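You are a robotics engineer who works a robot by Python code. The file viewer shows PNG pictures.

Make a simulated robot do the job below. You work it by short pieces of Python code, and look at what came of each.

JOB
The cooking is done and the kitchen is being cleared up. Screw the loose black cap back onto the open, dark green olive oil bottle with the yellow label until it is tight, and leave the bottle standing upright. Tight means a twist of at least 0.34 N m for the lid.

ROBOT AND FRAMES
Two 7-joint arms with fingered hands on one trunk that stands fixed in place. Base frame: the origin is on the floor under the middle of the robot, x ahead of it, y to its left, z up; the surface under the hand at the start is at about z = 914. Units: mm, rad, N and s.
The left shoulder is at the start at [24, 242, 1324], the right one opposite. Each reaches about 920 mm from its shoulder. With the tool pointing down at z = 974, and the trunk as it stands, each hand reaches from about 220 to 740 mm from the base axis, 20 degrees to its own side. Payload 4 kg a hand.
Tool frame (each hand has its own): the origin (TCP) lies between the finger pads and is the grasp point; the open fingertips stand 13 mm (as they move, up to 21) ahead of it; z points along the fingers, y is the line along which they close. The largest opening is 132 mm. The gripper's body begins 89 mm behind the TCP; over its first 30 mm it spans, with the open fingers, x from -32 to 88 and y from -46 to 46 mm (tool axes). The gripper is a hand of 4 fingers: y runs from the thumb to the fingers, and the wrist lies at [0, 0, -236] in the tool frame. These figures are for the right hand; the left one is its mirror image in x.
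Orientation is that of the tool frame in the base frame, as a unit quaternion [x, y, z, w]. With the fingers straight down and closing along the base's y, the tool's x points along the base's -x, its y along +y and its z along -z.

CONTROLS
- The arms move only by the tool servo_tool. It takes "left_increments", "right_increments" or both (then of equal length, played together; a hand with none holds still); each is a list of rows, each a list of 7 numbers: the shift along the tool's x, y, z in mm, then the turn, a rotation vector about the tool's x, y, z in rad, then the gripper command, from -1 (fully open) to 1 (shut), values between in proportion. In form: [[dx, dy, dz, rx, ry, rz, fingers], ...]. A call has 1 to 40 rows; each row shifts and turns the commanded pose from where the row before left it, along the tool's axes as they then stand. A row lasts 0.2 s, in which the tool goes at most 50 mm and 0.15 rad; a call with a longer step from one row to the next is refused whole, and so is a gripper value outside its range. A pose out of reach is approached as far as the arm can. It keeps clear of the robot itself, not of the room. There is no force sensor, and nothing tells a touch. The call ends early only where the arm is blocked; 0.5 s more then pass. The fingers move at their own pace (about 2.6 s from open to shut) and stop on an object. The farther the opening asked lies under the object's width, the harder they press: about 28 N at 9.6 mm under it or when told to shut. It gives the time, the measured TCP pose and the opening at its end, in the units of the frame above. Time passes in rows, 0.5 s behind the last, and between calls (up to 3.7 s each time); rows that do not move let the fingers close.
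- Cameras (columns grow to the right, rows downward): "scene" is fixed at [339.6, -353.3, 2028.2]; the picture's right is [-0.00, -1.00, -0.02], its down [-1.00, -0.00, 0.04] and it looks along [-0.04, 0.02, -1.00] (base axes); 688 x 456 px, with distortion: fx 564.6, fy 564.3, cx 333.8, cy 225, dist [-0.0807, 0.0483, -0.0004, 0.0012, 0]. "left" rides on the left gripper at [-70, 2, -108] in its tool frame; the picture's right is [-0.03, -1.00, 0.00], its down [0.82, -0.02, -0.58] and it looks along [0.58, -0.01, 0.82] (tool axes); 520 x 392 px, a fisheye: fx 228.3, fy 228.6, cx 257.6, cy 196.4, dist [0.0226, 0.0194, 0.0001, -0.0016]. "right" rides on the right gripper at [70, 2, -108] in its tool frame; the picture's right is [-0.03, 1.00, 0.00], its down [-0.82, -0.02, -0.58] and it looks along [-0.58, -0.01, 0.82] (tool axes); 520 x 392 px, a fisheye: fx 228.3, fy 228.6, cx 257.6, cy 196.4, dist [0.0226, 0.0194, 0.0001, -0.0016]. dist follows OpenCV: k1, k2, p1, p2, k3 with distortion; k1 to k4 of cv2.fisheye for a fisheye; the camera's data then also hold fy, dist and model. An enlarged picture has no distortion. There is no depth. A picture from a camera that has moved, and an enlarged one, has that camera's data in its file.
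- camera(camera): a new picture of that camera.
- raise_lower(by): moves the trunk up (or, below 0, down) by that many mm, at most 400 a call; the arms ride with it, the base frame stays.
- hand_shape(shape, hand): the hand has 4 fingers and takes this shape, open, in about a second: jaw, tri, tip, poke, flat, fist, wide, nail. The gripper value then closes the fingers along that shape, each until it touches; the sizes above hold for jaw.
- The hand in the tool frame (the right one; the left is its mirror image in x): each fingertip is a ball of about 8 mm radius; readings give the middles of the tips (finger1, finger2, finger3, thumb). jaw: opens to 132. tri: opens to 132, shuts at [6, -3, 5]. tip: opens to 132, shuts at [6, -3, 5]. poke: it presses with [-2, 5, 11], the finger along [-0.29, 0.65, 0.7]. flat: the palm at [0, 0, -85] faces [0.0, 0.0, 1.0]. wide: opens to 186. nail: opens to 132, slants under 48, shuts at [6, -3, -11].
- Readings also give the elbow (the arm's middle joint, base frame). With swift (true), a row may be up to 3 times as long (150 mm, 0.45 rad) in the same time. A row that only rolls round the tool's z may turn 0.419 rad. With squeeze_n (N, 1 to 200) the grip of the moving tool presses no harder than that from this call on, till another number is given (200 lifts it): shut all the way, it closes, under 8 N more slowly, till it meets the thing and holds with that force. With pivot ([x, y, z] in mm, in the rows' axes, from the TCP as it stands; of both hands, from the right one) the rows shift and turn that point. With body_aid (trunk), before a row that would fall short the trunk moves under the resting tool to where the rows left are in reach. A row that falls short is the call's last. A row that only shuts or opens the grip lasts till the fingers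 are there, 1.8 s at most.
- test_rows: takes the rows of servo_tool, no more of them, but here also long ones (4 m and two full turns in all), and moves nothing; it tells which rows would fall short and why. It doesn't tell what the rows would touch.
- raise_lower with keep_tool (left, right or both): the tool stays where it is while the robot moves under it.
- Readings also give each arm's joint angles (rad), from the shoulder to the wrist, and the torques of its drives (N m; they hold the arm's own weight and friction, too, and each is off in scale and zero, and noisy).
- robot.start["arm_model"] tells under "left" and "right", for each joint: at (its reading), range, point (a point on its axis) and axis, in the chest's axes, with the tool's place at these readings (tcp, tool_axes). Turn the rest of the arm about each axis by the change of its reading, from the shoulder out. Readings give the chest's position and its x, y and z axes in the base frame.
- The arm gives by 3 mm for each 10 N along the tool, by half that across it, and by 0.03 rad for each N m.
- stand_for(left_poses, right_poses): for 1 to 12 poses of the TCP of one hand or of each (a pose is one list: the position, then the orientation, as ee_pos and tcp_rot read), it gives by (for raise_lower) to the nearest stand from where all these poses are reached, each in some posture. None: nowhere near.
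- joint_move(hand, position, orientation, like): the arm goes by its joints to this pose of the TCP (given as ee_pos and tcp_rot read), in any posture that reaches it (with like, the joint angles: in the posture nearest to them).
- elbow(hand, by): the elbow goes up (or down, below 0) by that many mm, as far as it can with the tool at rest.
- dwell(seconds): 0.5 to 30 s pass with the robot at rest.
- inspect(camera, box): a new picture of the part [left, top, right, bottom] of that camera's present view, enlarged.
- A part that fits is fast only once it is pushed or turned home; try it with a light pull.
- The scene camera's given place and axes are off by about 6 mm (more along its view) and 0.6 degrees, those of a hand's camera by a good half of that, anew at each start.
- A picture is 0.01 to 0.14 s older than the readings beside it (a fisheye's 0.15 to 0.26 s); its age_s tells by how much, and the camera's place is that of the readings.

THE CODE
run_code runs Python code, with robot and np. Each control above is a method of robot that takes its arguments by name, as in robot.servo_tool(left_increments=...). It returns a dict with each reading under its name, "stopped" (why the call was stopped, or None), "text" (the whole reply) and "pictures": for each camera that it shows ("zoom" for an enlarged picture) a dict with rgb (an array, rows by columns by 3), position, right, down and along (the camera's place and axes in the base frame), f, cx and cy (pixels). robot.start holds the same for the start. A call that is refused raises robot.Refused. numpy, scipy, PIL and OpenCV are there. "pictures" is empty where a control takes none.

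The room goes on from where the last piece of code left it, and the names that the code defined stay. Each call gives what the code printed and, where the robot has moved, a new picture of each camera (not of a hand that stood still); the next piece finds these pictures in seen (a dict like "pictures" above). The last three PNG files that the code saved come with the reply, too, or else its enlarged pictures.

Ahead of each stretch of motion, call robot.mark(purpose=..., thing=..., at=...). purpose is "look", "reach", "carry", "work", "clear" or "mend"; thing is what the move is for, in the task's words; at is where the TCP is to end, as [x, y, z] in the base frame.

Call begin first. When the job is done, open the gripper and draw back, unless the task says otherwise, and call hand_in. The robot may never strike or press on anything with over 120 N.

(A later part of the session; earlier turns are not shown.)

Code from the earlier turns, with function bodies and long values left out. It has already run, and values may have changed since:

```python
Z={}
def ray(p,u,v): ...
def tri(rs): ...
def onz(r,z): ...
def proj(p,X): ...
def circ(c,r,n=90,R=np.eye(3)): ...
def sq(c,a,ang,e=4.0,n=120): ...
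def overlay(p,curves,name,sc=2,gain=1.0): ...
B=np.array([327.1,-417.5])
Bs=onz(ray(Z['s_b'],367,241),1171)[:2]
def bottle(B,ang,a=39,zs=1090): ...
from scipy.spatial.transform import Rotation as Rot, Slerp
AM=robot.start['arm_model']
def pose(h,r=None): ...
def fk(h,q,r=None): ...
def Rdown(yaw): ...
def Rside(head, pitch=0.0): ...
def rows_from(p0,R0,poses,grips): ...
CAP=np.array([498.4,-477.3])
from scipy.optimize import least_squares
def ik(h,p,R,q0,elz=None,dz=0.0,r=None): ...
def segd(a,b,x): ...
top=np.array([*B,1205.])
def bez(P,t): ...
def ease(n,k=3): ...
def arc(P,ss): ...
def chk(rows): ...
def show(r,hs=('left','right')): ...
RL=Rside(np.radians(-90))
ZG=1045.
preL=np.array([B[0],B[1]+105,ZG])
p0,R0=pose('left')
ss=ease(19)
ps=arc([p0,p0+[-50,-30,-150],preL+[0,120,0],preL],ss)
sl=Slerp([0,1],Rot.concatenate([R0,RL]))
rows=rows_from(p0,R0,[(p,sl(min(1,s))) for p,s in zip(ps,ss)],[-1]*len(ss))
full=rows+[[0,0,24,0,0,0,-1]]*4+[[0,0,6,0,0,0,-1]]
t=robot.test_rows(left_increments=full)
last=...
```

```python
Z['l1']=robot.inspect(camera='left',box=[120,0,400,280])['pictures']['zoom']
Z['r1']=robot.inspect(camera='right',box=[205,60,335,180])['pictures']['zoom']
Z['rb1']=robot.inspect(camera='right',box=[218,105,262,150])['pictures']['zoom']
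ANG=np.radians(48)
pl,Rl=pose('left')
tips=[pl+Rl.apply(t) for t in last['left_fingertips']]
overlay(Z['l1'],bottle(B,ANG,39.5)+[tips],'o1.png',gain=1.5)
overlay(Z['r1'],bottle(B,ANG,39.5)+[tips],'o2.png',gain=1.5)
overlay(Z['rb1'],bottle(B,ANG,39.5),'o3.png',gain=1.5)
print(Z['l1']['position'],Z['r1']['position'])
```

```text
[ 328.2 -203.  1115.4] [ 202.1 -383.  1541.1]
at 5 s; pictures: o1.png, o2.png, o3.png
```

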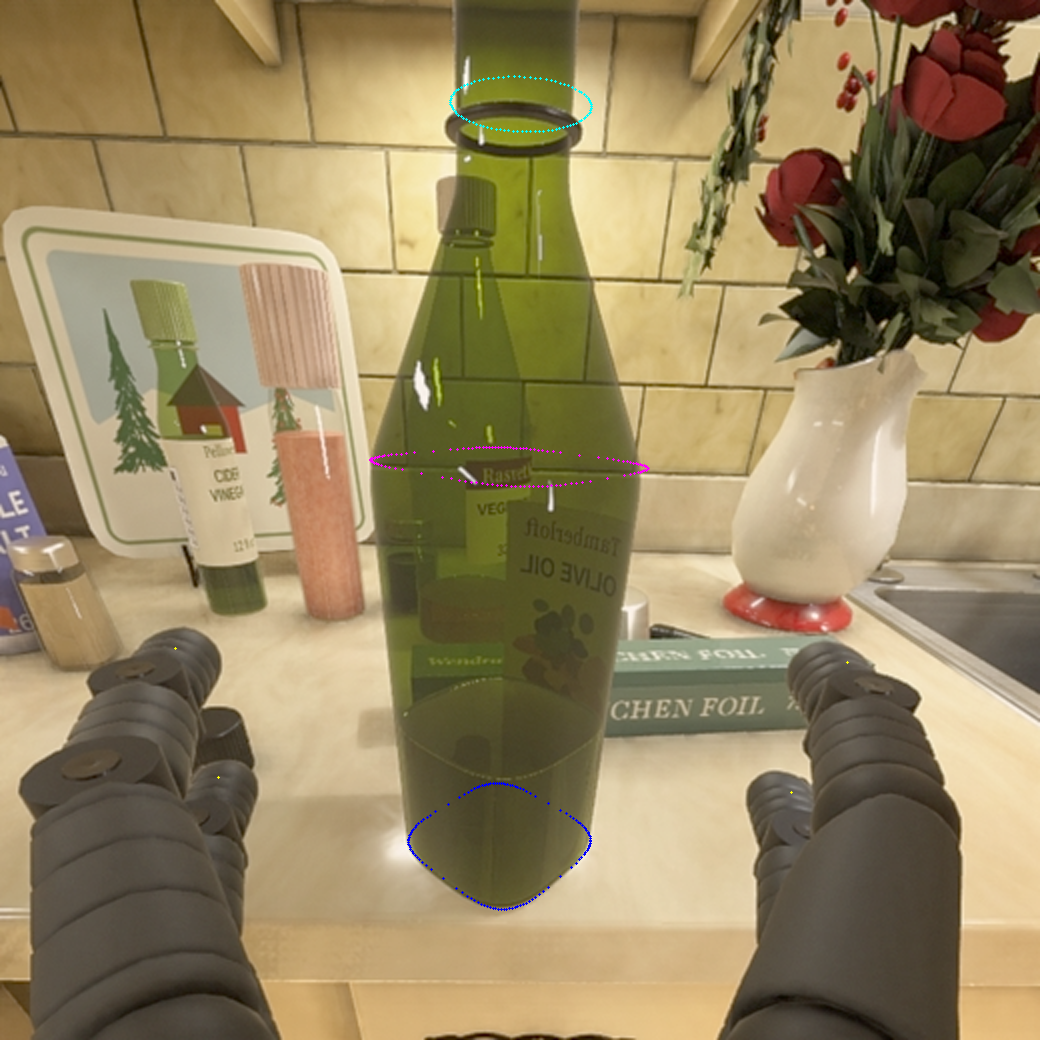

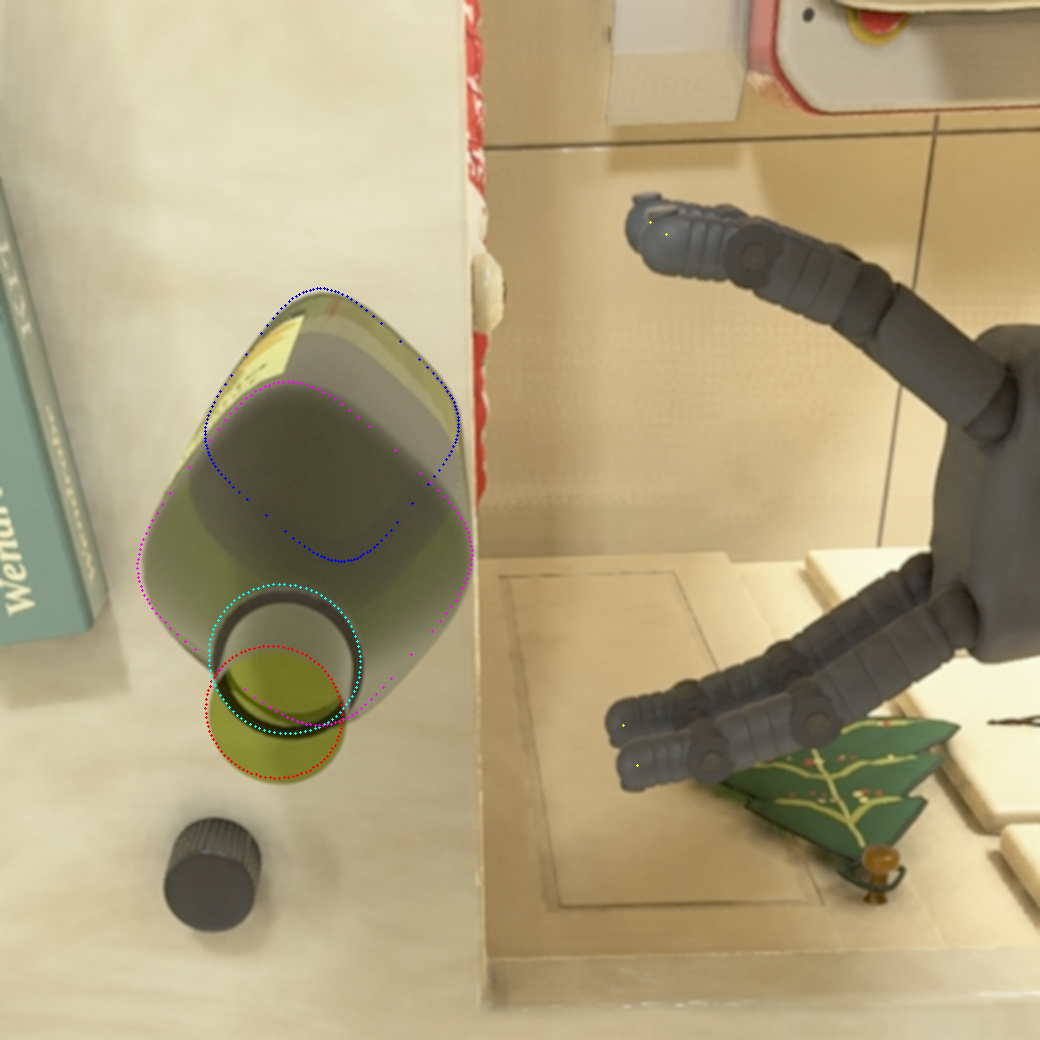

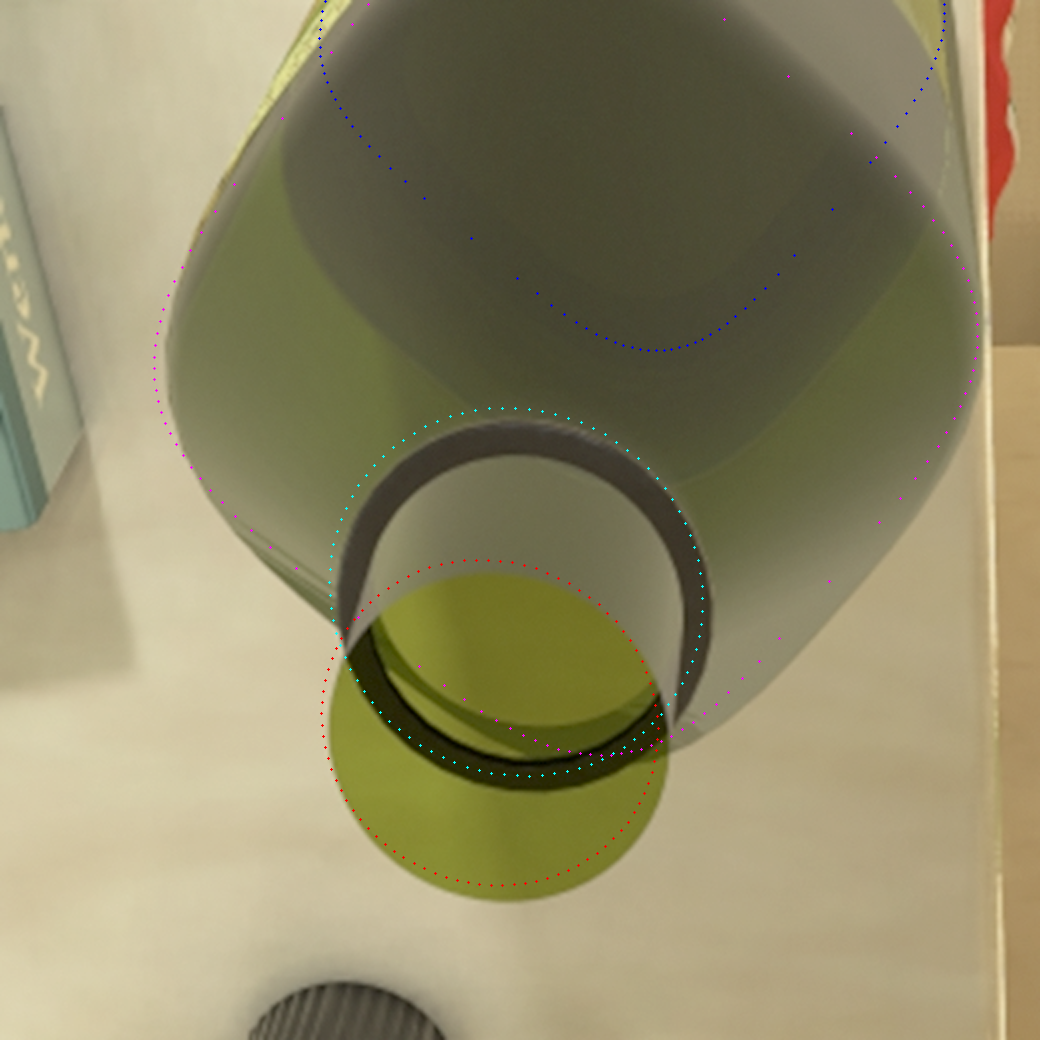

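```python
ss=ease(7,2);ds=np.diff(np.r_[0,ss])
rows=[[0,0.7*d,99*d,0,0,0,g] for d,g in zip(ds,[-1,-1,-1,-1,-0.95,-0.85,-0.75])]
rows+=[[0,0,0,0,0,0,-0.6],[0,0,0,0,0,0,1]]
robot.mark(purpose='reach',thing='olive oil bottle',at=[327.5,-411.5,ZG])
last=robot.servo_tool(left_increments=rows);show(last)
Z['rb2']=robot.inspect(camera='right',box=[218,105,262,150])['pictures']['zoom']
Z['r2']=robot.inspect(camera='right',box=[205,60,335,180])['pictures']['zoom']
overlay(Z['rb2'],bottle(B,ANG,39.5),'o3.png',gain=1.5)
pl,Rl=pose('left');tips=[pl+Rl.apply(t) for t in last['left_fingertips']]
overlay(Z['r2'],bottle(B,ANG,39.5)+[tips],'o2.png',gain=1.5)
```

```text
t 8.5 stopped None
  left ee_pos [327.1, -412.3, 1046.6]
  left tcp_rot [-0.497, -0.502, 0.502, -0.499]
  left opening 83.0
  left fingertips [[-17.1, 48.4, 4.9], [17.8, 49.6, 5.0], [18.3, -49.3, 4.8], [-17.9, -50.0, 4.9]]
  left joint angles [0.918, -0.194, -1.663, 1.264, -2.44, -0.145, -1.34]
  left joint torques [11.57, -7.79, 5.55, 4.25, -0.05, -1.01, -0.06]
  left elbow [289.7, 140.4, 1112.1]
  right ee_pos [272.1, -384.0, 1433.0]
  right tcp_rot [0.0, 1.0, 0.0, -0.001]
  right opening 131.6
  right fingertips [[17.5, 73.6, 4.5], [-17.6, 73.2, 4.1], [-17.1, -74.1, 4.2], [18.7, -74.5, 5.3]]
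  right joint angles [0.356, 2.51, 0.084, 1.888, -0.559, 1.695, 1.824]
  right joint torques [3.04, 8.25, 3.93, -5.33, 0.05, 0.15, 0.13]
  right elbow [-42.7, -447.3, 1605.2]
  chest [3.7, 0.5, 1322.8]
at 8 s; pictures: scene, left, o3.png, o2.png
```

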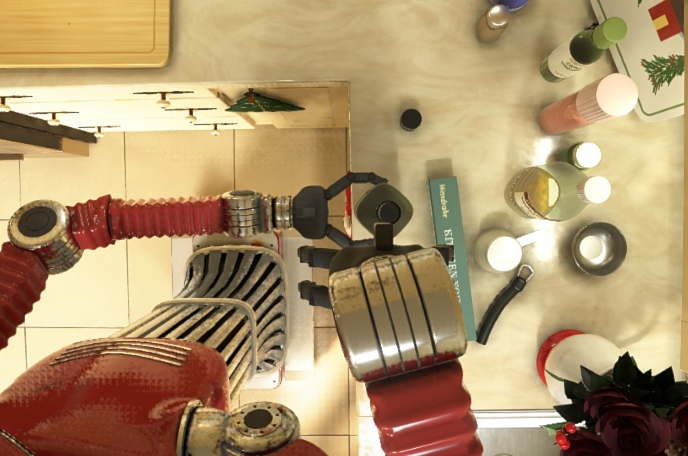

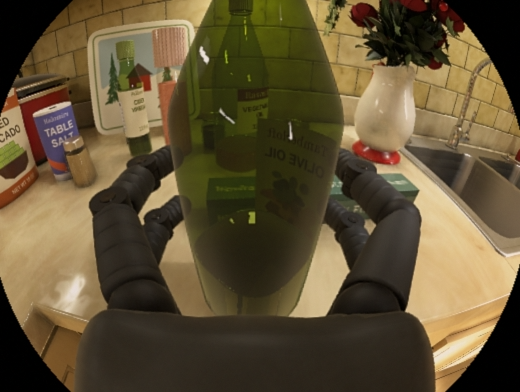

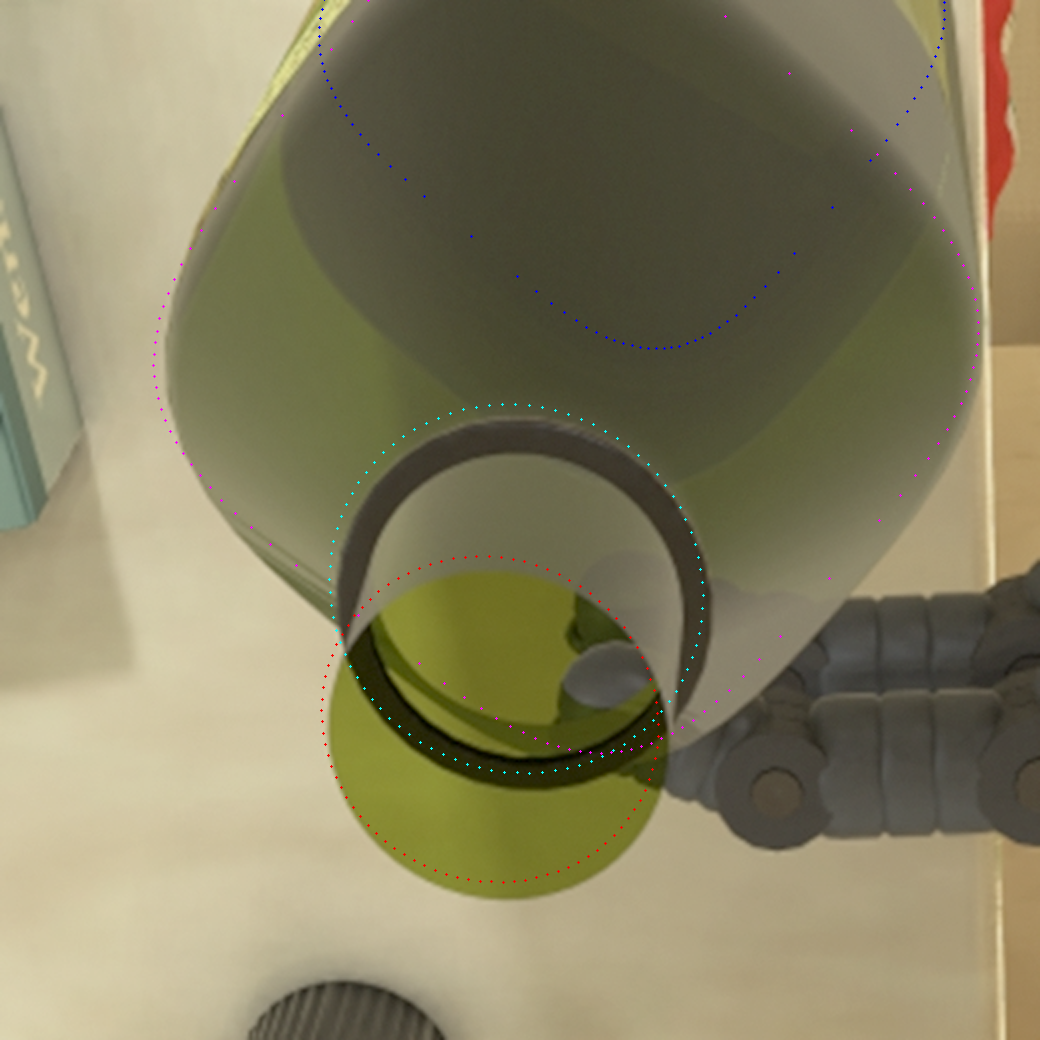

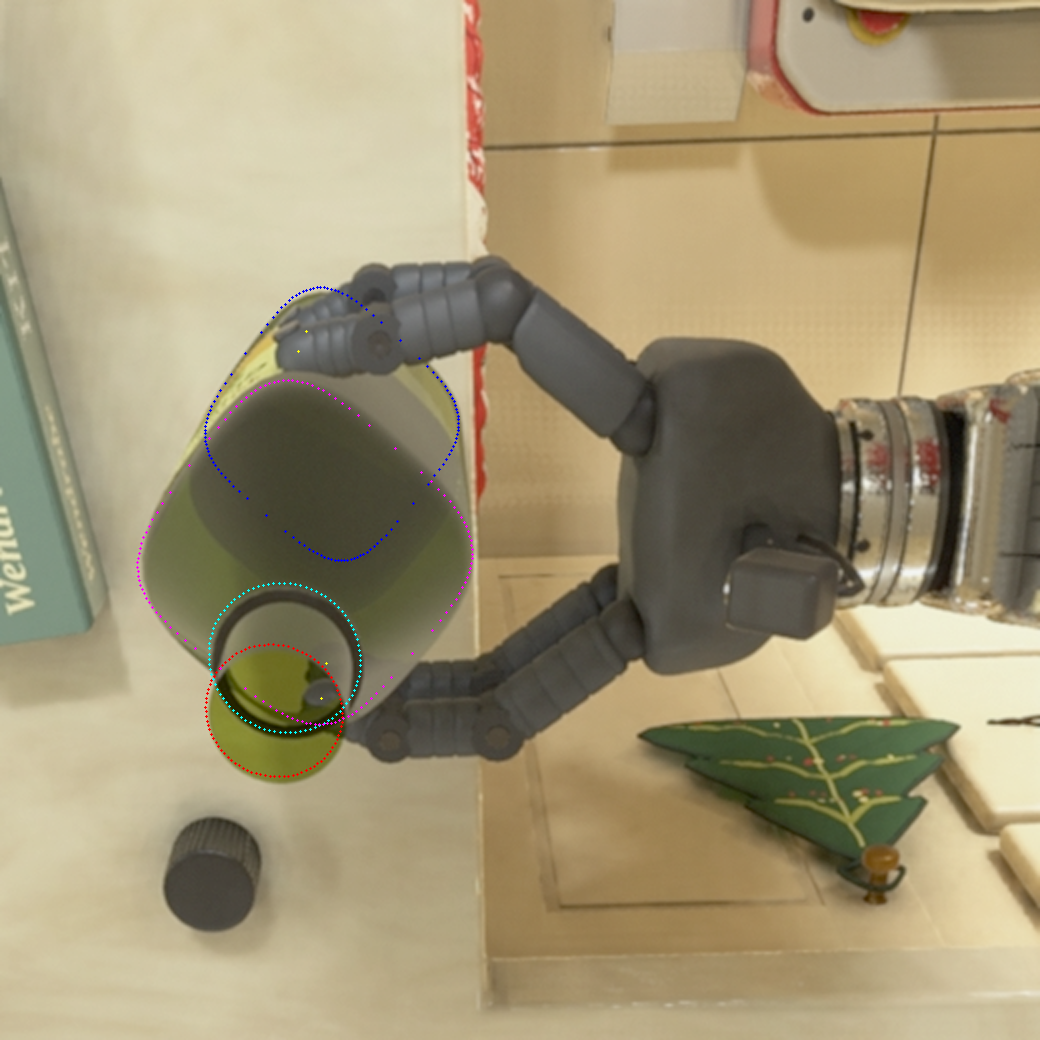

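```python
p0=np.array([271.8,-384.3,1433.3]);R0=Rdown(0)
YC=2.35
hov=np.array([*CAP,1015.])
ss=ease(21)
ps=arc([p0,[420,-445,1420],[*CAP,1330],hov],ss)
rows=rows_from(p0,R0,[(p,Rdown(YC*s)) for p,s in zip(ps,ss)],[-1+0.86*min(1,1.3*s) for s in ss])
print(chk(rows))
t=robot.test_rows(right_increments=rows+[[0,0,38,0,0,0,-0.14]]*2);print(t['text'])
if 'every row is in reach' in t['text']:
    robot.mark(purpose='reach',thing='black cap',at=[*map(float,CAP),939.])
    last=robot.servo_tool(right_increments=rows);show(last)
    cmdR=[hov.copy(),YC]
    pts=fk('right',last['right_joint angles'])[2]
    print('forearm axis to mouth',segd(pts[3],pts[5],top))
```

```text
(21, np.float64(30.4), np.float64(0.131))
every row is in reach
right fingertips at the last pose, as now bent (base frame): [[458.0, -542.0, 936.0], [433.0, -517.0, 936.0], [538.0, -413.0, 936.0], [563.0, -438.0, 936.0]]
t 13.8 stopped None
  left ee_pos [326.8, -412.4, 1046.5]
  left tcp_rot [-0.497, -0.502, 0.502, -0.499]
  left opening 79.9
  left fingertips [[-17.1, 48.4, 4.9], [17.8, 49.6, 5.0], [18.0, -48.4, 4.8], [-17.9, -50.0, 4.9]]
  left joint angles [0.916, -0.195, -1.665, 1.262, -2.442, -0.148, -1.34]
  left joint torques [12.21, -6.69, 5.84, 3.53, 0.0, -1.11, 0.09]
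  left elbow [289.9, 143.3, 1110.0]
  right ee_pos [497.0, -478.9, 1017.7]
  right tcp_rot [0.922, -0.386, 0.001, 0.0]
  right opening 75.1
  right fingertips [[17.9, 44.9, 5.8], [-18.5, 44.6, 5.8], [-18.0, -44.8, 4.9], [18.3, -45.8, 4.7]]
  right joint angles [-0.993, 2.154, 0.508, 1.538, -1.204, 1.03, -0.494]
  right joint torques [16.06, 6.46, 6.34, -2.08, 0.06, 0.14, 0.15]
  right elbow [212.1, -528.7, 1413.9]
  chest [4.6, 0.3, 1323.7]
forearm axis to mouth 148.25698007409014
at 14 s; pictures: scene, right
```

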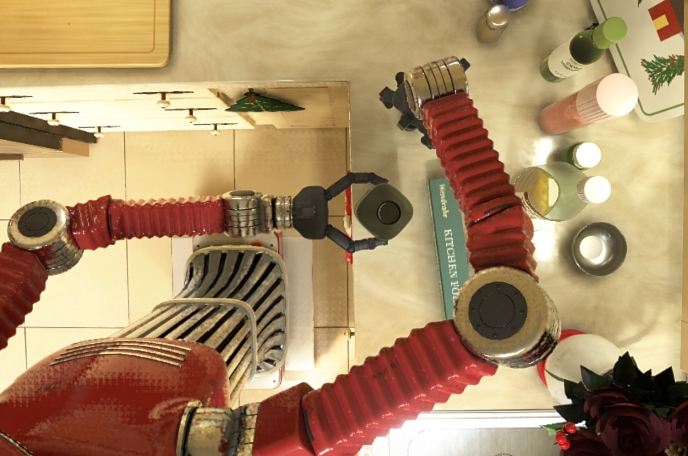

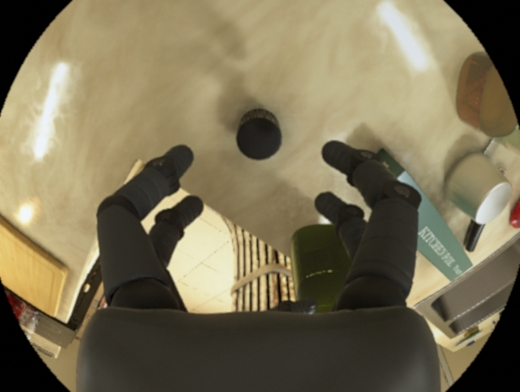

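```python
Z['r3']=robot.inspect(camera='right',box=[150,85,370,240])['pictures']['zoom']
Z['rc3']=robot.inspect(camera='right',box=[222,98,296,172])['pictures']['zoom']
Z['sb3']=robot.inspect(camera='scene',box=[330,165,440,255])['pictures']['zoom']
pr,Rr=pose('right');tips=[pr+Rr.apply(t) for t in last['right_fingertips']]
def ball(p,c,r=8):
    d=c-p['position'];d/=np.linalg.norm(d);a=np.cross(d,[0.3,0.5,0.8]);a/=np.linalg.norm(a)
    return circ(c,r,40,np.stack([a,np.cross(d,a),d],1))
overlay(Z['r3'],[circ([*CAP,949.5],19.4),circ([*CAP,914],19.4)]+[ball(Z['r3'],t) for t in tips],'o1.png',gain=1.8)
overlay(Z['rc3'],[circ([*CAP,949.5],19.4),circ([*CAP,914],19.4)],'o2.png',gain=1.8)
overlay(Z['sb3'],bottle(Bs,ANG,39.5),'o3.png',gain=1.5)
for k in ('r3','rc3','sb3'): print(k,{a:(b if a!='rgb' else b.shape) for a,b in Z[k].items()})
```

```text
r3 {'position': array([ 544.4, -529.6, 1124.2]), 'right': array([-0.731, -0.682, -0.001]), 'down': array([-0.559,  0.598,  0.575]), 'along': array([-0.392,  0.421, -0.818]), 'f': 461.4, 'cx': 253.2, 'cy': 343.7, 'age_s': 0.192, 'rgb': (520, 520, 3)}
rc3 {'position': array([ 544.4, -529.6, 1124.2]), 'right': array([-0.731, -0.682, -0.001]), 'down': array([-0.559,  0.598,  0.575]), 'along': array([-0.392,  0.421, -0.818]), 'f': 1470.4, 'cx': 249.8, 'cy': 677.5, 'age_s': 0.192, 'rgb': (520, 520, 3)}
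sb3 {'position': array([ 339.6, -353.3, 2028.2]), 'right': array([-0.   , -1.   , -0.018]), 'down': array([-0.999, -0.   ,  0.036]), 'along': array([-0.036,  0.018, -0.999]), 'f': 2827.0, 'cx': 86.8, 'cy': 301.3, 'age_s': 0.036, 'rgb': (452, 688, 3)}
at 14 s; pictures: o1.png, o2.png, o3.png
```

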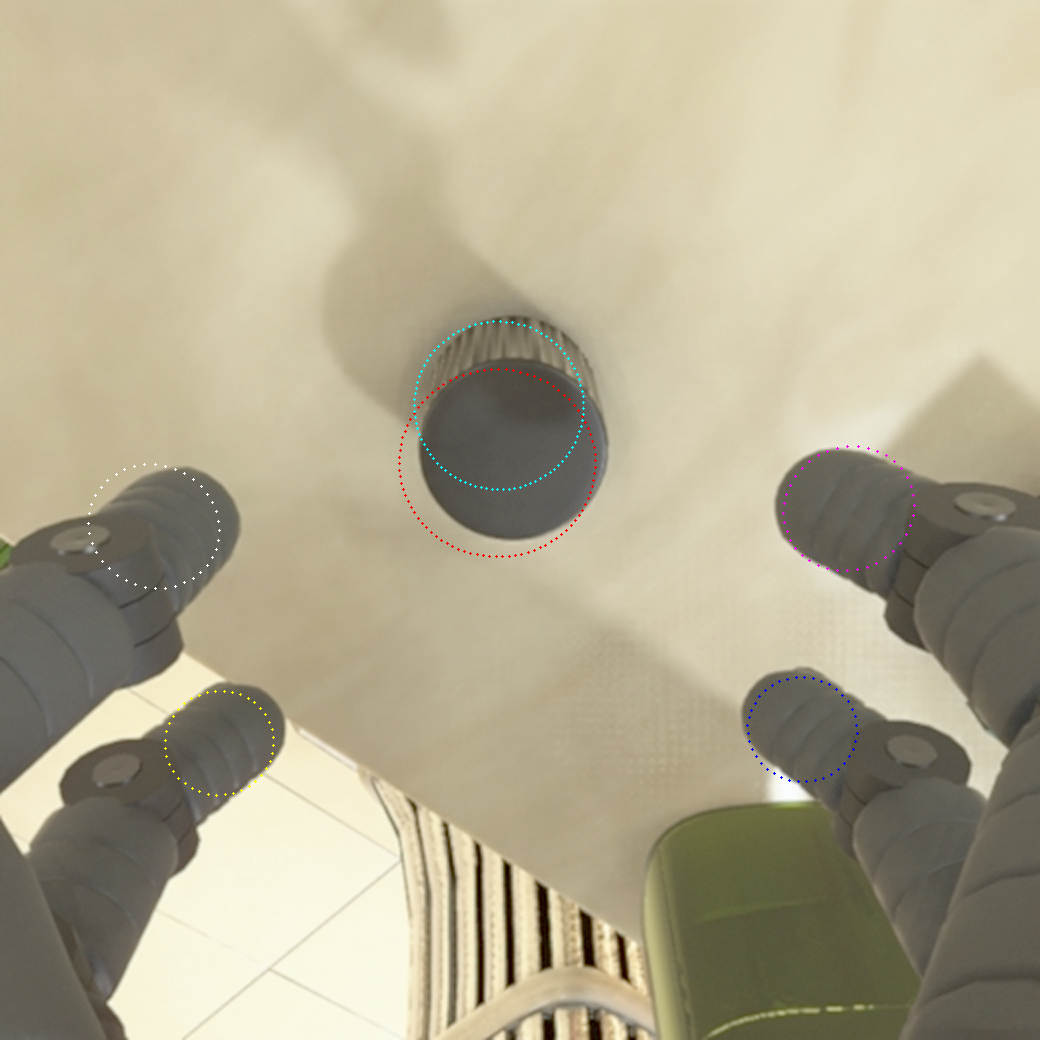

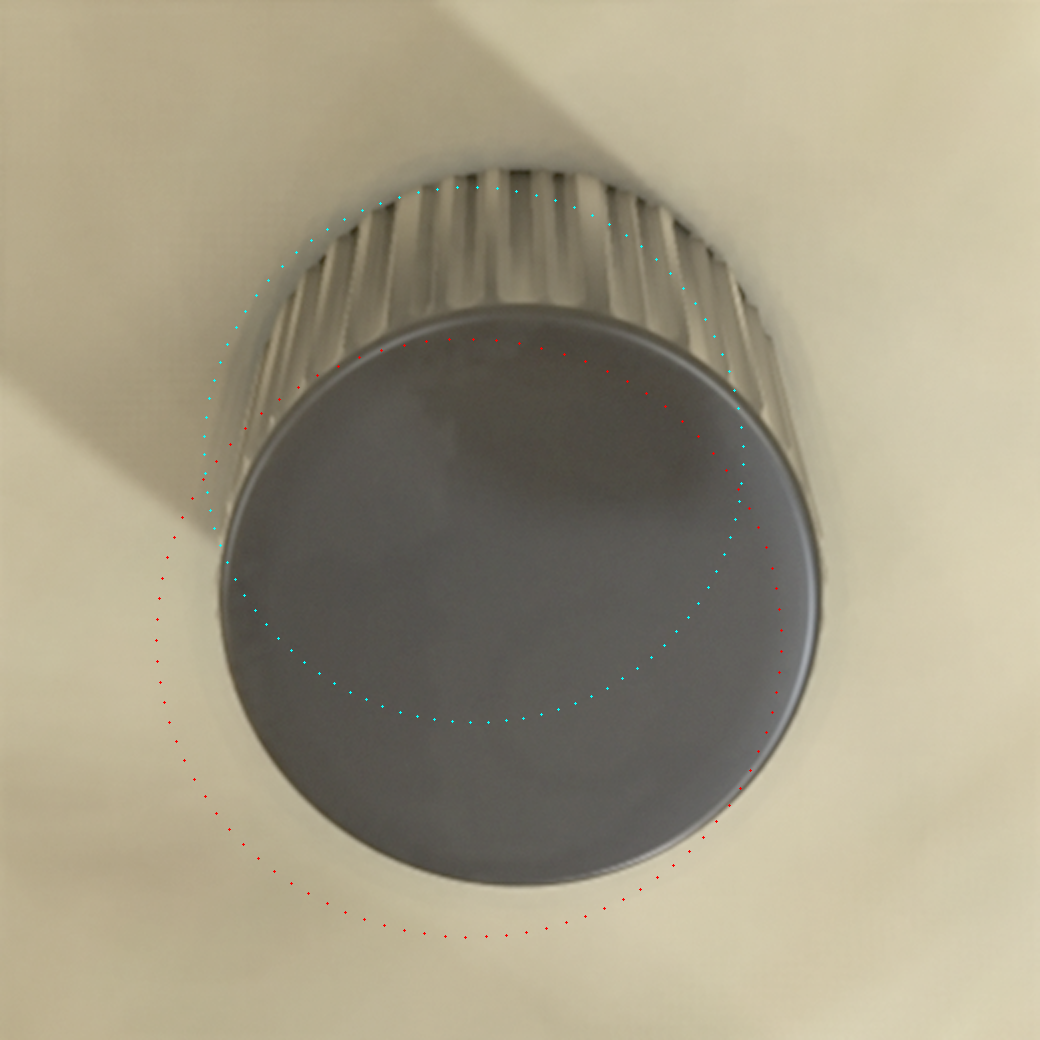

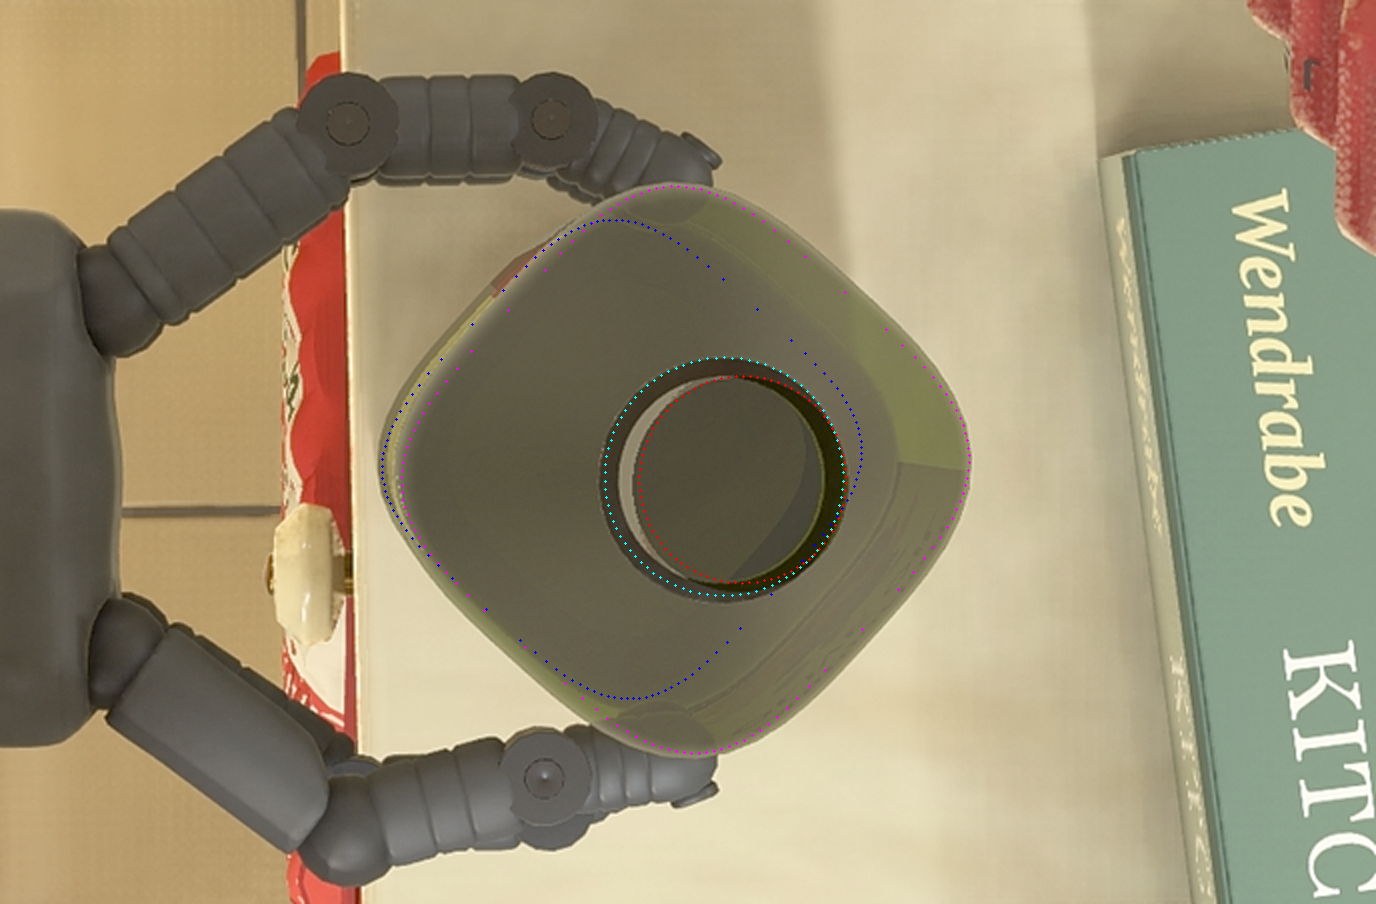

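```python
from scipy.ndimage import map_coordinates, gaussian_filter
def edge_pts(p,c0,ax,n=72,win=6,sign=0,angs=None,ch=None):
    # c0 centre px, ax 2x2 ellipse axes (columns); radial strongest gradient
    g=p['rgb'].astype(float);g=g.mean(2) if ch is None else g@np.array(ch);g=gaussian_filter(g,1.0)
    out=[]
    for t in (np.linspace(0,2*np.pi,n,endpoint=False) if angs is None else angs):
        v=np.array(ax)@[np.cos(t),np.sin(t)];L=np.linalg.norm(v);u=v/L
        s=np.arange(-win,win+.01,0.25);P=np.array(c0)+np.outer(L+s,u)
        pr=map_coordinates(g,[P[:,1],P[:,0]],order=1);d=np.gradient(pr)
        d=np.abs(d) if sign==0 else sign*d
        out.append(P[np.argmax(d)])
    return np.array(out)
# simple observations: centre pixel and half width of circles
obs=[ # picture, camera, object, centre
 (Z['rc3'],'right','cap',(259.8,296.8)),(Z['r_c'],'right','cap',(247.5,302)),(Z['l_c'],'left','cap',(266.5,286)),(Z['s_c'],'scene','cap',(348.5,214)),
 (Z['r_b'],'right','ring',(266,296.3)),(Z['rb1'],'right','ring',(262.2,302.2)),(Z['rb2'],'right','ring',(262,301.5)),(Z['l_b'],'left','ring',(335,372)),(Z['l1'],'left','ring',(257,64.5)),(Z['s_b'],'scene','ring',(367,241.5)),(Z['sb3'],'scene','ring',(361.5,239.5)),
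 (Z['r_b'],'right','mouth',(258,334)),(Z['rb1'],'right','mouth',(249,368)),(Z['rb2'],'right','mouth',(248.7,367.3)),(Z['l_b'],'left','mouth',(396,417.5))]
def adj(p,e):
    M=np.stack([p['right'],p['down'],p['along']],1);M2=M@Rot.from_rotvec(e[3:]).as_matrix()
    q=dict(p);q['position']=p['position']+M@e[:3];q['right'],q['down'],q['along']=M2.T;return q
def ba(obs,x0=None):
    def unpack(x): return dict(right=x[0:6],left=x[6:12],scene=x[12:18]),dict(cap=x[18:21],ring=np.r_[x[21:23],x[23]],mouth=np.r_[x[21:23],x[24]])
    def f(x):
        E,O=unpack(x);r=[]
        for p,cam,o,c in obs:
            q=adj(p,E[cam]);D=(O[o]-q['position'])@q['along']
            sig=np.hypot(0.6,0.002*D) if cam!='scene' else 0.4
            r+=list((proj(q,O[o])-c)*D/p['f']/sig)
        for cam,(a,b) in dict(right=(2.0,0.0035),left=(2.0,0.0035),scene=(4,0.006)).items(): r+=list(E[cam][:3]/a)+list(E[cam][3:]/b)
        return np.array(r)
    x0=np.r_[np.zeros(18),498,-477,948,327,-418,1170,1205]
    s=least_squares(f,x0,x_scale=np.r_[[1,1,1,.002,.002,.002]*3,[1]*7]);C=np.linalg.inv(s.jac.T@s.jac)
    return unpack(s.x),np.sqrt(np.diag(C))[18:],s.fun
(E,O),sd,res=ba(obs);print(E,O,sd,res[:2*len(obs)].round(1),sep='\n')
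for p,cam,o,r in ((Z['rc3'],'right','cap',150),(Z['s_c'],'scene','cap',115),(Z['rb1'],'right','mouth',84.5),(Z['rb1'],'right','ring',93.5),(Z['l1'],'left','ring',34)):
    q=adj(p,E[cam]);print(o,2*r*((O[o]-q['position'])@q['along'])/q['f'])
q=adj(Z['rc3'],E['right'])
overlay(q,[circ(O['cap'],19),circ([*O['cap'][:2],914],19.4)],'o2.png',gain=1.8)
q=adj(Z['l_c'],E['left'])
overlay(q,[circ(O['cap'],19),circ([*O['cap'][:2],914],19.4)],'o1.png',gain=1.8)
```

```text
{'right': array([-2.097, -1.223, -0.72 , -0.002, -0.001, -0.001]), 'left': array([ 0.884, -0.964, -0.84 ,  0.003, -0.   ,  0.001]), 'scene': array([-0.102, -4.182,  3.921, -0.006, -0.001,  0.003])}
{'cap': array([ 500.525, -480.684,  945.926]), 'ring': array([ 327.284, -419.823, 1169.532]), 'mouth': array([ 327.284, -419.823, 1204.343])}
[0.786 0.76  2.212 0.659 0.715 1.328 1.526]
[-0.1 -0.2  0.3  1.   0.1 -0.4  0.   0.6  0.4  0.6 -0.4 -0.3 -0.4 -0.5
 -0.4  0.3  0.3 -0.1 -0.1  0.2  0.  -0.9  0.6  0.5 -0.4 -0.3 -0.3 -0.5
  0.1  0.1]
cap 37.59588725830683
cap 39.01441828763758
mouth 30.352407692781615
ring 36.322493035499555
ring 35.903985583492386
at 14 s; pictures: o2.png, o1.png
```

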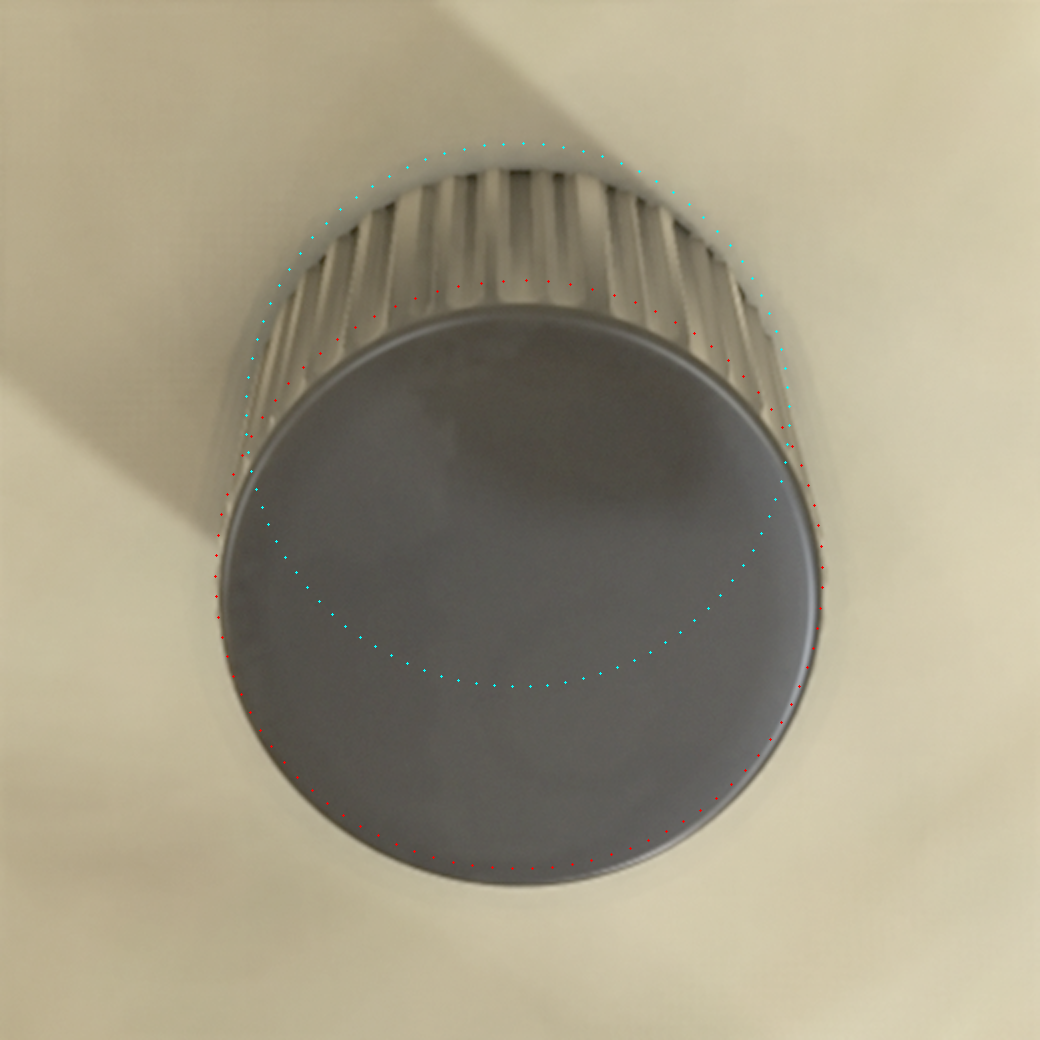

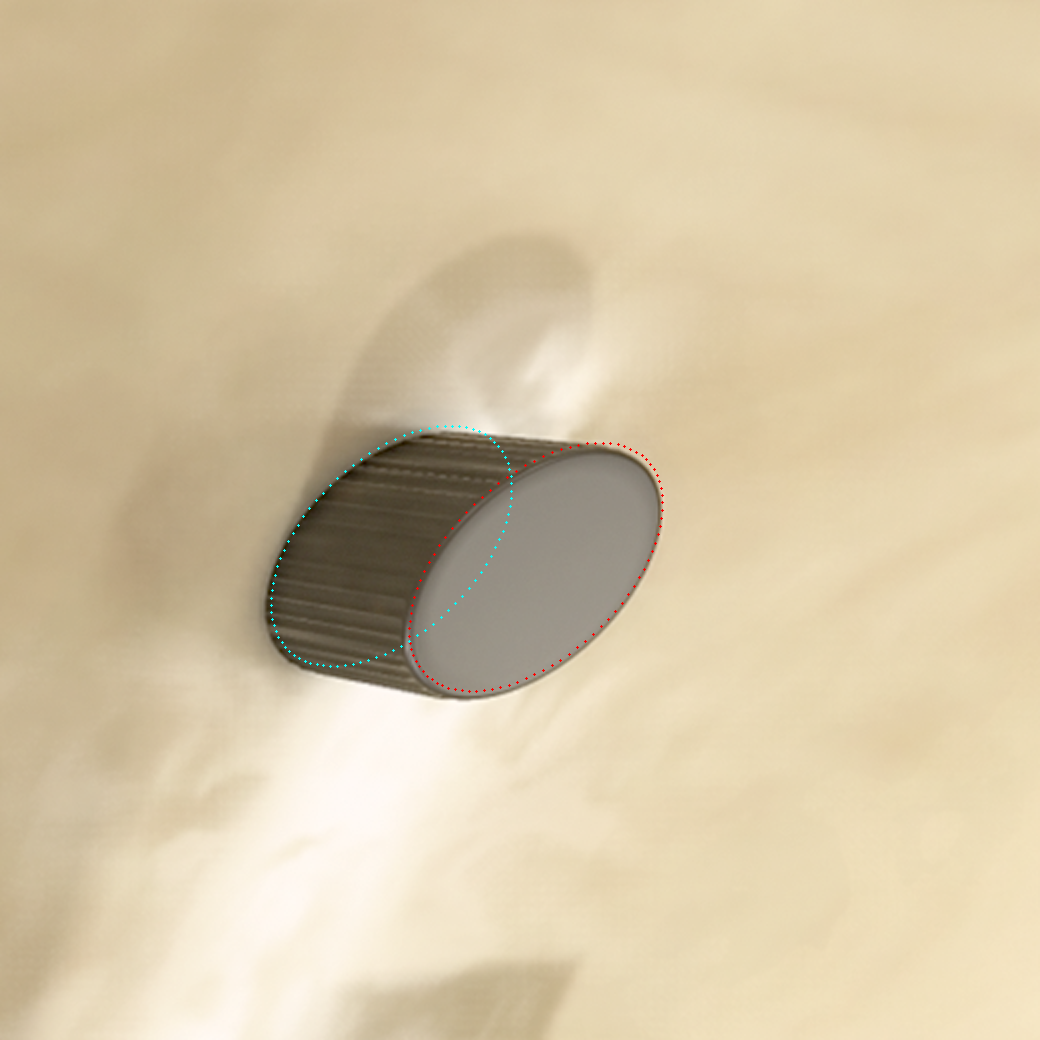

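```python
def projs(p,X):
    v=np.asarray(X)-p['position'];w=v@p['along']
    return np.stack([p['cx']+p['f']*(v@p['right'])/w,p['cy']+p['f']*(v@p['down'])/w],1)
def bbox(p,c,r):
    u=projs(p,circ(c,r,360));return np.r_[u.min(0),u.max(0)]
N=np.nan
# left, top, right, bottom of each circle's outline
obs=[(Z['rc3'],'right','cap',(110,151.5,410.5,442.5)),(Z['rc3'],'right','capbase',(N,84,N,N)),
 (Z['r_c'],'right','cap',(190.5,251,304,352.5)),(Z['r_c'],'right','capbase',(N,209,313,N)),
 (Z['l_c'],'left','cap',(201.5,223,331,349.5)),(Z['l_c'],'left','capbase',(132.5,215,N,N)),
 (Z['s_c'],'scene','cap',(233,98.5,464,329.5)),
 (Z['r_b'],'right','ring',(213,243,319.5,350)),(Z['rb1'],'right','ring',(168.5,209,356,395.5)),(Z['rb2'],'right','ring',(168.5,208,356,394.5)),
 (Z['l_b'],'left','ring',(294.5,345.5,375.5,398)),(Z['l1'],'left','ring',(223,51,291,78)),(Z['sb3'],'scene','ring',(299.5,178,423.5,301.5)),
 (Z['r_b'],'right','mouth',(209.5,287,307,381.5)),(Z['rb1'],'right','mouth',(164.5,286,333.5,451)),(Z['rb2'],'right','mouth',(164.5,285,333,449.5)),(Z['l_b'],'left','mouth',(359,394.5,434,440.5))]
def ba(obs):
    def unpack(x): return dict(right=x[0:6],left=x[6:12],scene=x[12:18]),dict(cap=(x[18:21],x[25]),capbase=(np.r_[x[18:20],x[28]],x[25]+0.3),ring=(np.r_[x[21:23],x[23]],x[26]),mouth=(np.r_[x[21:23],x[24]],x[27]))
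    def f(x):
        E,O=unpack(x);r=[]
        for p,cam,o,c in obs:
            q=adj(p,E[cam]);D=(O[o][0]-q['position'])@q['along']
            sig=np.hypot(0.6,0.002*D) if cam!='scene' else 0.4
            d=(bbox(q,*O[o])-np.array(c))*D/p['f']
            if np.isnan(d).any(): r+=list(d[~np.isnan(d)]/sig)
            else: r+=[(d[0]+d[2])/2/sig,(d[1]+d[3])/2/sig,(d[2]-d[0])/0.4,(d[3]-d[1])/0.6]
        for cam,(a,b) in dict(right=(2.0,0.0035),left=(2.0,0.0035),scene=(np.array([4,4,25]),0.006)).items(): r+=list(E[cam][:3]/a)+list(E[cam][3:]/b)
        r.append((x[28]-914)/1.5)
        return np.array(r)
    x0=np.r_[np.zeros(18),498,-477,948,327,-418,1170,1205,19,18,15,914]
    s=least_squares(f,x0,x_scale=np.r_[[1,1,1,.002,.002,.002]*3,[1]*11],diff_step=None);C=np.linalg.inv(s.jac.T@s.jac)
    return unpack(s.x),np.sqrt(np.diag(C))[18:],s.fun
(E,O),sd,res=ba(obs);print(E,O,sd,res.round(1),sep='\n')
```

```text
{'right': array([-1.947, -0.83 , -2.569, -0.   , -0.   , -0.001]), 'left': array([ 1.694, -0.414, -1.252,  0.003, -0.003, -0.001]), 'scene': array([-0.125, -1.66 , 21.67 , -0.002,  0.   ,  0.002])}
{'cap': (array([ 499.291, -479.975,  945.002]), np.float64(19.290251679080438)), 'capbase': (array([ 499.291, -479.975,  913.202]), np.float64(19.59025167908044)), 'ring': (array([ 327.331, -419.473, 1169.083]), np.float64(18.32116396759056)), 'mouth': (array([ 327.331, -419.473, 1204.047]), np.float64(15.342125627713928))}
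[0.691 0.738 1.531 0.558 0.651 0.993 1.19  0.103 0.089 0.099 1.226]
[-0.1  0.   0.7  0.2 -0.1  0.4  0.2 -0.1  0.3  0.6  0.3 -0.1  0.1 -0.8
 -0.5  0.4  0.1  0.   0.2  0.2  0.4  0.3  0.5  0.6 -0.8 -0.4 -0.3  0.1
 -0.5 -0.4 -0.5  0.2 -0.4 -0.  -0.1 -1.3 -0.3  0.1 -0.4  2.  -1.7 -0.
 -0.3  0.1  0.2  0.5  0.4 -0.3 -0.4 -0.4 -0.4  0.5 -0.3 -0.3 -0.5  0.8
 -0.   0.3 -0.2 -0.1 -0.8 -1.  -0.4 -1.3 -0.1 -0.  -0.3  0.8 -0.2 -0.6
  0.8 -0.8 -0.2 -0.  -0.4  0.9 -0.3  0.1  0.3 -0.5]
at 14 s; pictures: none, as the robot has not moved
```

```python
def moveR(path,grips,run=True,**kw):
    # path: list of (commanded position, yaw)
    global last,cmdR
    rows=rows_from(cmdR[0],Rdown(cmdR[1]),[(p,Rdown(y)) for p,y in path],grips)
    print(chk(rows))
    if not run:
        t=robot.test_rows(right_increments=rows);print(t['text'].split('\n')[0]);return 'every row is in reach' in t['text']
    last=robot.servo_tool(right_increments=rows,**kw);cmdR=[np.array(path[-1][0],float),path[-1][1]]
    show(last);print('  cmd',cmdR)
ss=ease(6,2)
d=np.array([2.4,-1.3,-81.])
path=[(cmdR[0]+d*[min(1,2*s),min(1,2*s),s],YC) for s in ss]
path+=[path[-1]]*2
robot.mark(purpose='reach',thing='black cap',at=[499.3,-480.,936.])
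moveR(path,[-0.14,-0.1,-0.05,0,0.05,0.1,0.2,1])
Z['r4']=robot.inspect(camera='right',box=[180,120,340,280])['pictures']['zoom']
```

```text
(8, np.float64(20.3), np.float64(0.0))
t 17.7 stopped None
  left ee_pos [326.8, -412.4, 1046.5]
  left tcp_rot [0.497, 0.502, -0.502, 0.499]
  left opening 79.9
  left fingertips [[-17.1, 48.4, 4.9], [17.8, 49.6, 5.0], [18.0, -48.4, 4.8], [-17.9, -50.0, 4.9]]
  left joint angles [0.92, -0.194, -1.66, 1.271, -2.44, -0.14, -1.34]
  left joint torques [12.59, -6.57, 5.77, 3.69, -0.05, -1.04, 0.06]
  left elbow [289.1, 143.5, 1105.8]
  right ee_pos [500.7, -479.5, 935.6]
  right tcp_rot [0.922, -0.386, 0.001, 0.0]
  right opening 18.7
  right fingertips [[18.5, 13.6, 4.0], [-18.5, 14.2, 3.4], [-18.7, -16.4, 3.4], [20.8, -13.6, 3.0]]
  right joint angles [-1.15, 2.274, 0.398, 1.443, -1.073, 0.805, -0.564]
  right joint torques [16.74, 4.68, 4.83, -2.67, 0.08, 0.05, 0.1]
  right elbow [253.5, -503.1, 1389.9]
  chest [5.0, -0.4, 1320.8]
  cmd [array([ 500.8, -478.6,  934. ]), 2.35]
at 18 s; pictures: scene, right, 106_zoom.png
```

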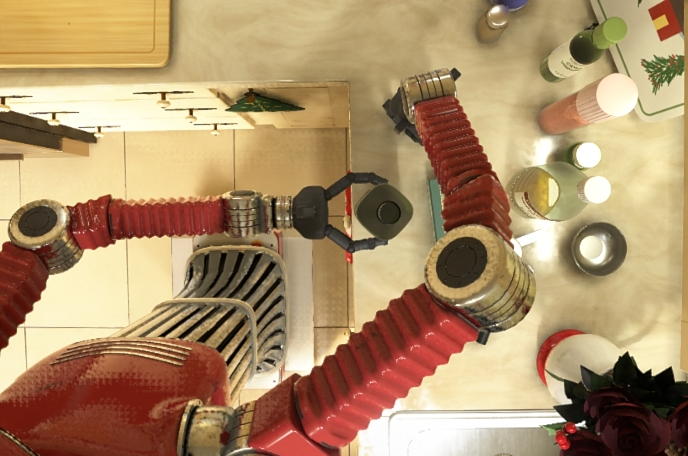

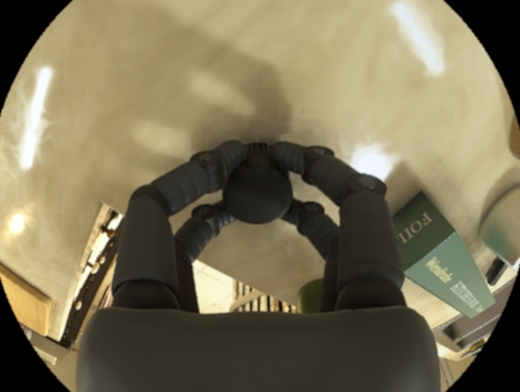

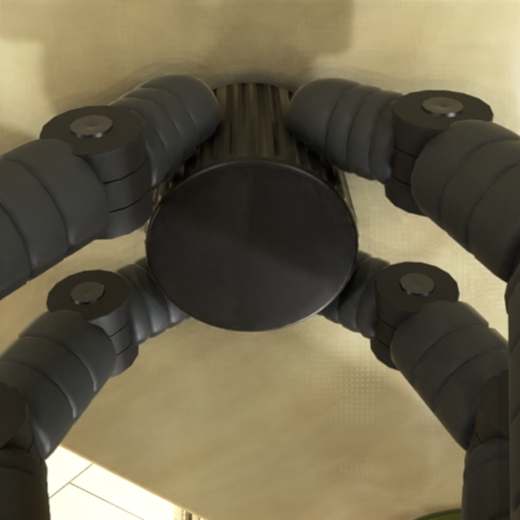

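```python
Rpick=dict(last)
M=np.array([327.3,-419.5]);Y0=4.58
hov=np.array([*M,1288.])
ss=ease(20)
p0=cmdR[0]
ps=arc([p0,[*p0[:2],1270],[*M,1335],hov],ss)
ys=np.clip((ss-0.04)/0.96,0,1)
path=[(p,YC+(Y0-YC)*y) for p,y in zip(ps,ys)]
test=path+[([*M,1200],Y0)]+[([*M,1195],Y0-a) for a in (1.4,2.8,4.2,5.5)]
if moveR(test,[1]*len(test),run=False):
    robot.mark(purpose='carry',thing='black cap',at=[*map(float,M),1200.])
    moveR(path,[1]*len(path))
    Z['r5']=robot.inspect(camera='right',box=[205,95,315,235])['pictures']['zoom']
    Z['r5b']=robot.inspect(camera='right',box=[222,95,297,170])['pictures']['zoom']
```

```text
(25, np.float64(88.0), np.float64(1.4))
every row is in reach
(20, np.float64(26.8), np.float64(0.137))
t 22.2 stopped None
  left ee_pos [326.7, -412.4, 1046.5]
  left tcp_rot [0.497, 0.502, -0.501, 0.5]
  left opening 79.9
  left fingertips [[-17.1, 48.4, 4.9], [17.8, 49.6, 5.0], [18.0, -48.4, 4.8], [-17.9, -50.0, 4.9]]
  left joint angles [0.918, -0.194, -1.663, 1.267, -2.44, -0.143, -1.34]
  left joint torques [11.93, -7.89, 5.51, 3.93, 0.02, -1.01, -0.09]
  left elbow [288.7, 142.2, 1109.3]
  right ee_pos [325.2, -419.4, 1288.5]
  right tcp_rot [0.751, 0.66, -0.002, 0.0]
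  right opening 18.2
  right fingertips [[18.5, 13.6, 4.0], [-18.5, 14.2, 3.4], [-18.7, -16.4, 3.4], [20.8, -13.6, 3.0]]
  right joint angles [-0.079, 1.826, 0.569, 2.056, -1.112, 1.852, -2.377]
  right joint torques [7.21, 13.01, 6.51, -2.59, 0.16, 0.02, 0.1]
  right elbow [60.6, -582.1, 1425.7]
  chest [4.6, 0.6, 1322.5]
  cmd [array([ 327.3, -419.5, 1288. ]), np.float64(4.58)]
at 22 s; pictures: scene, right, 110_zoom.png, 111_zoom.png
```

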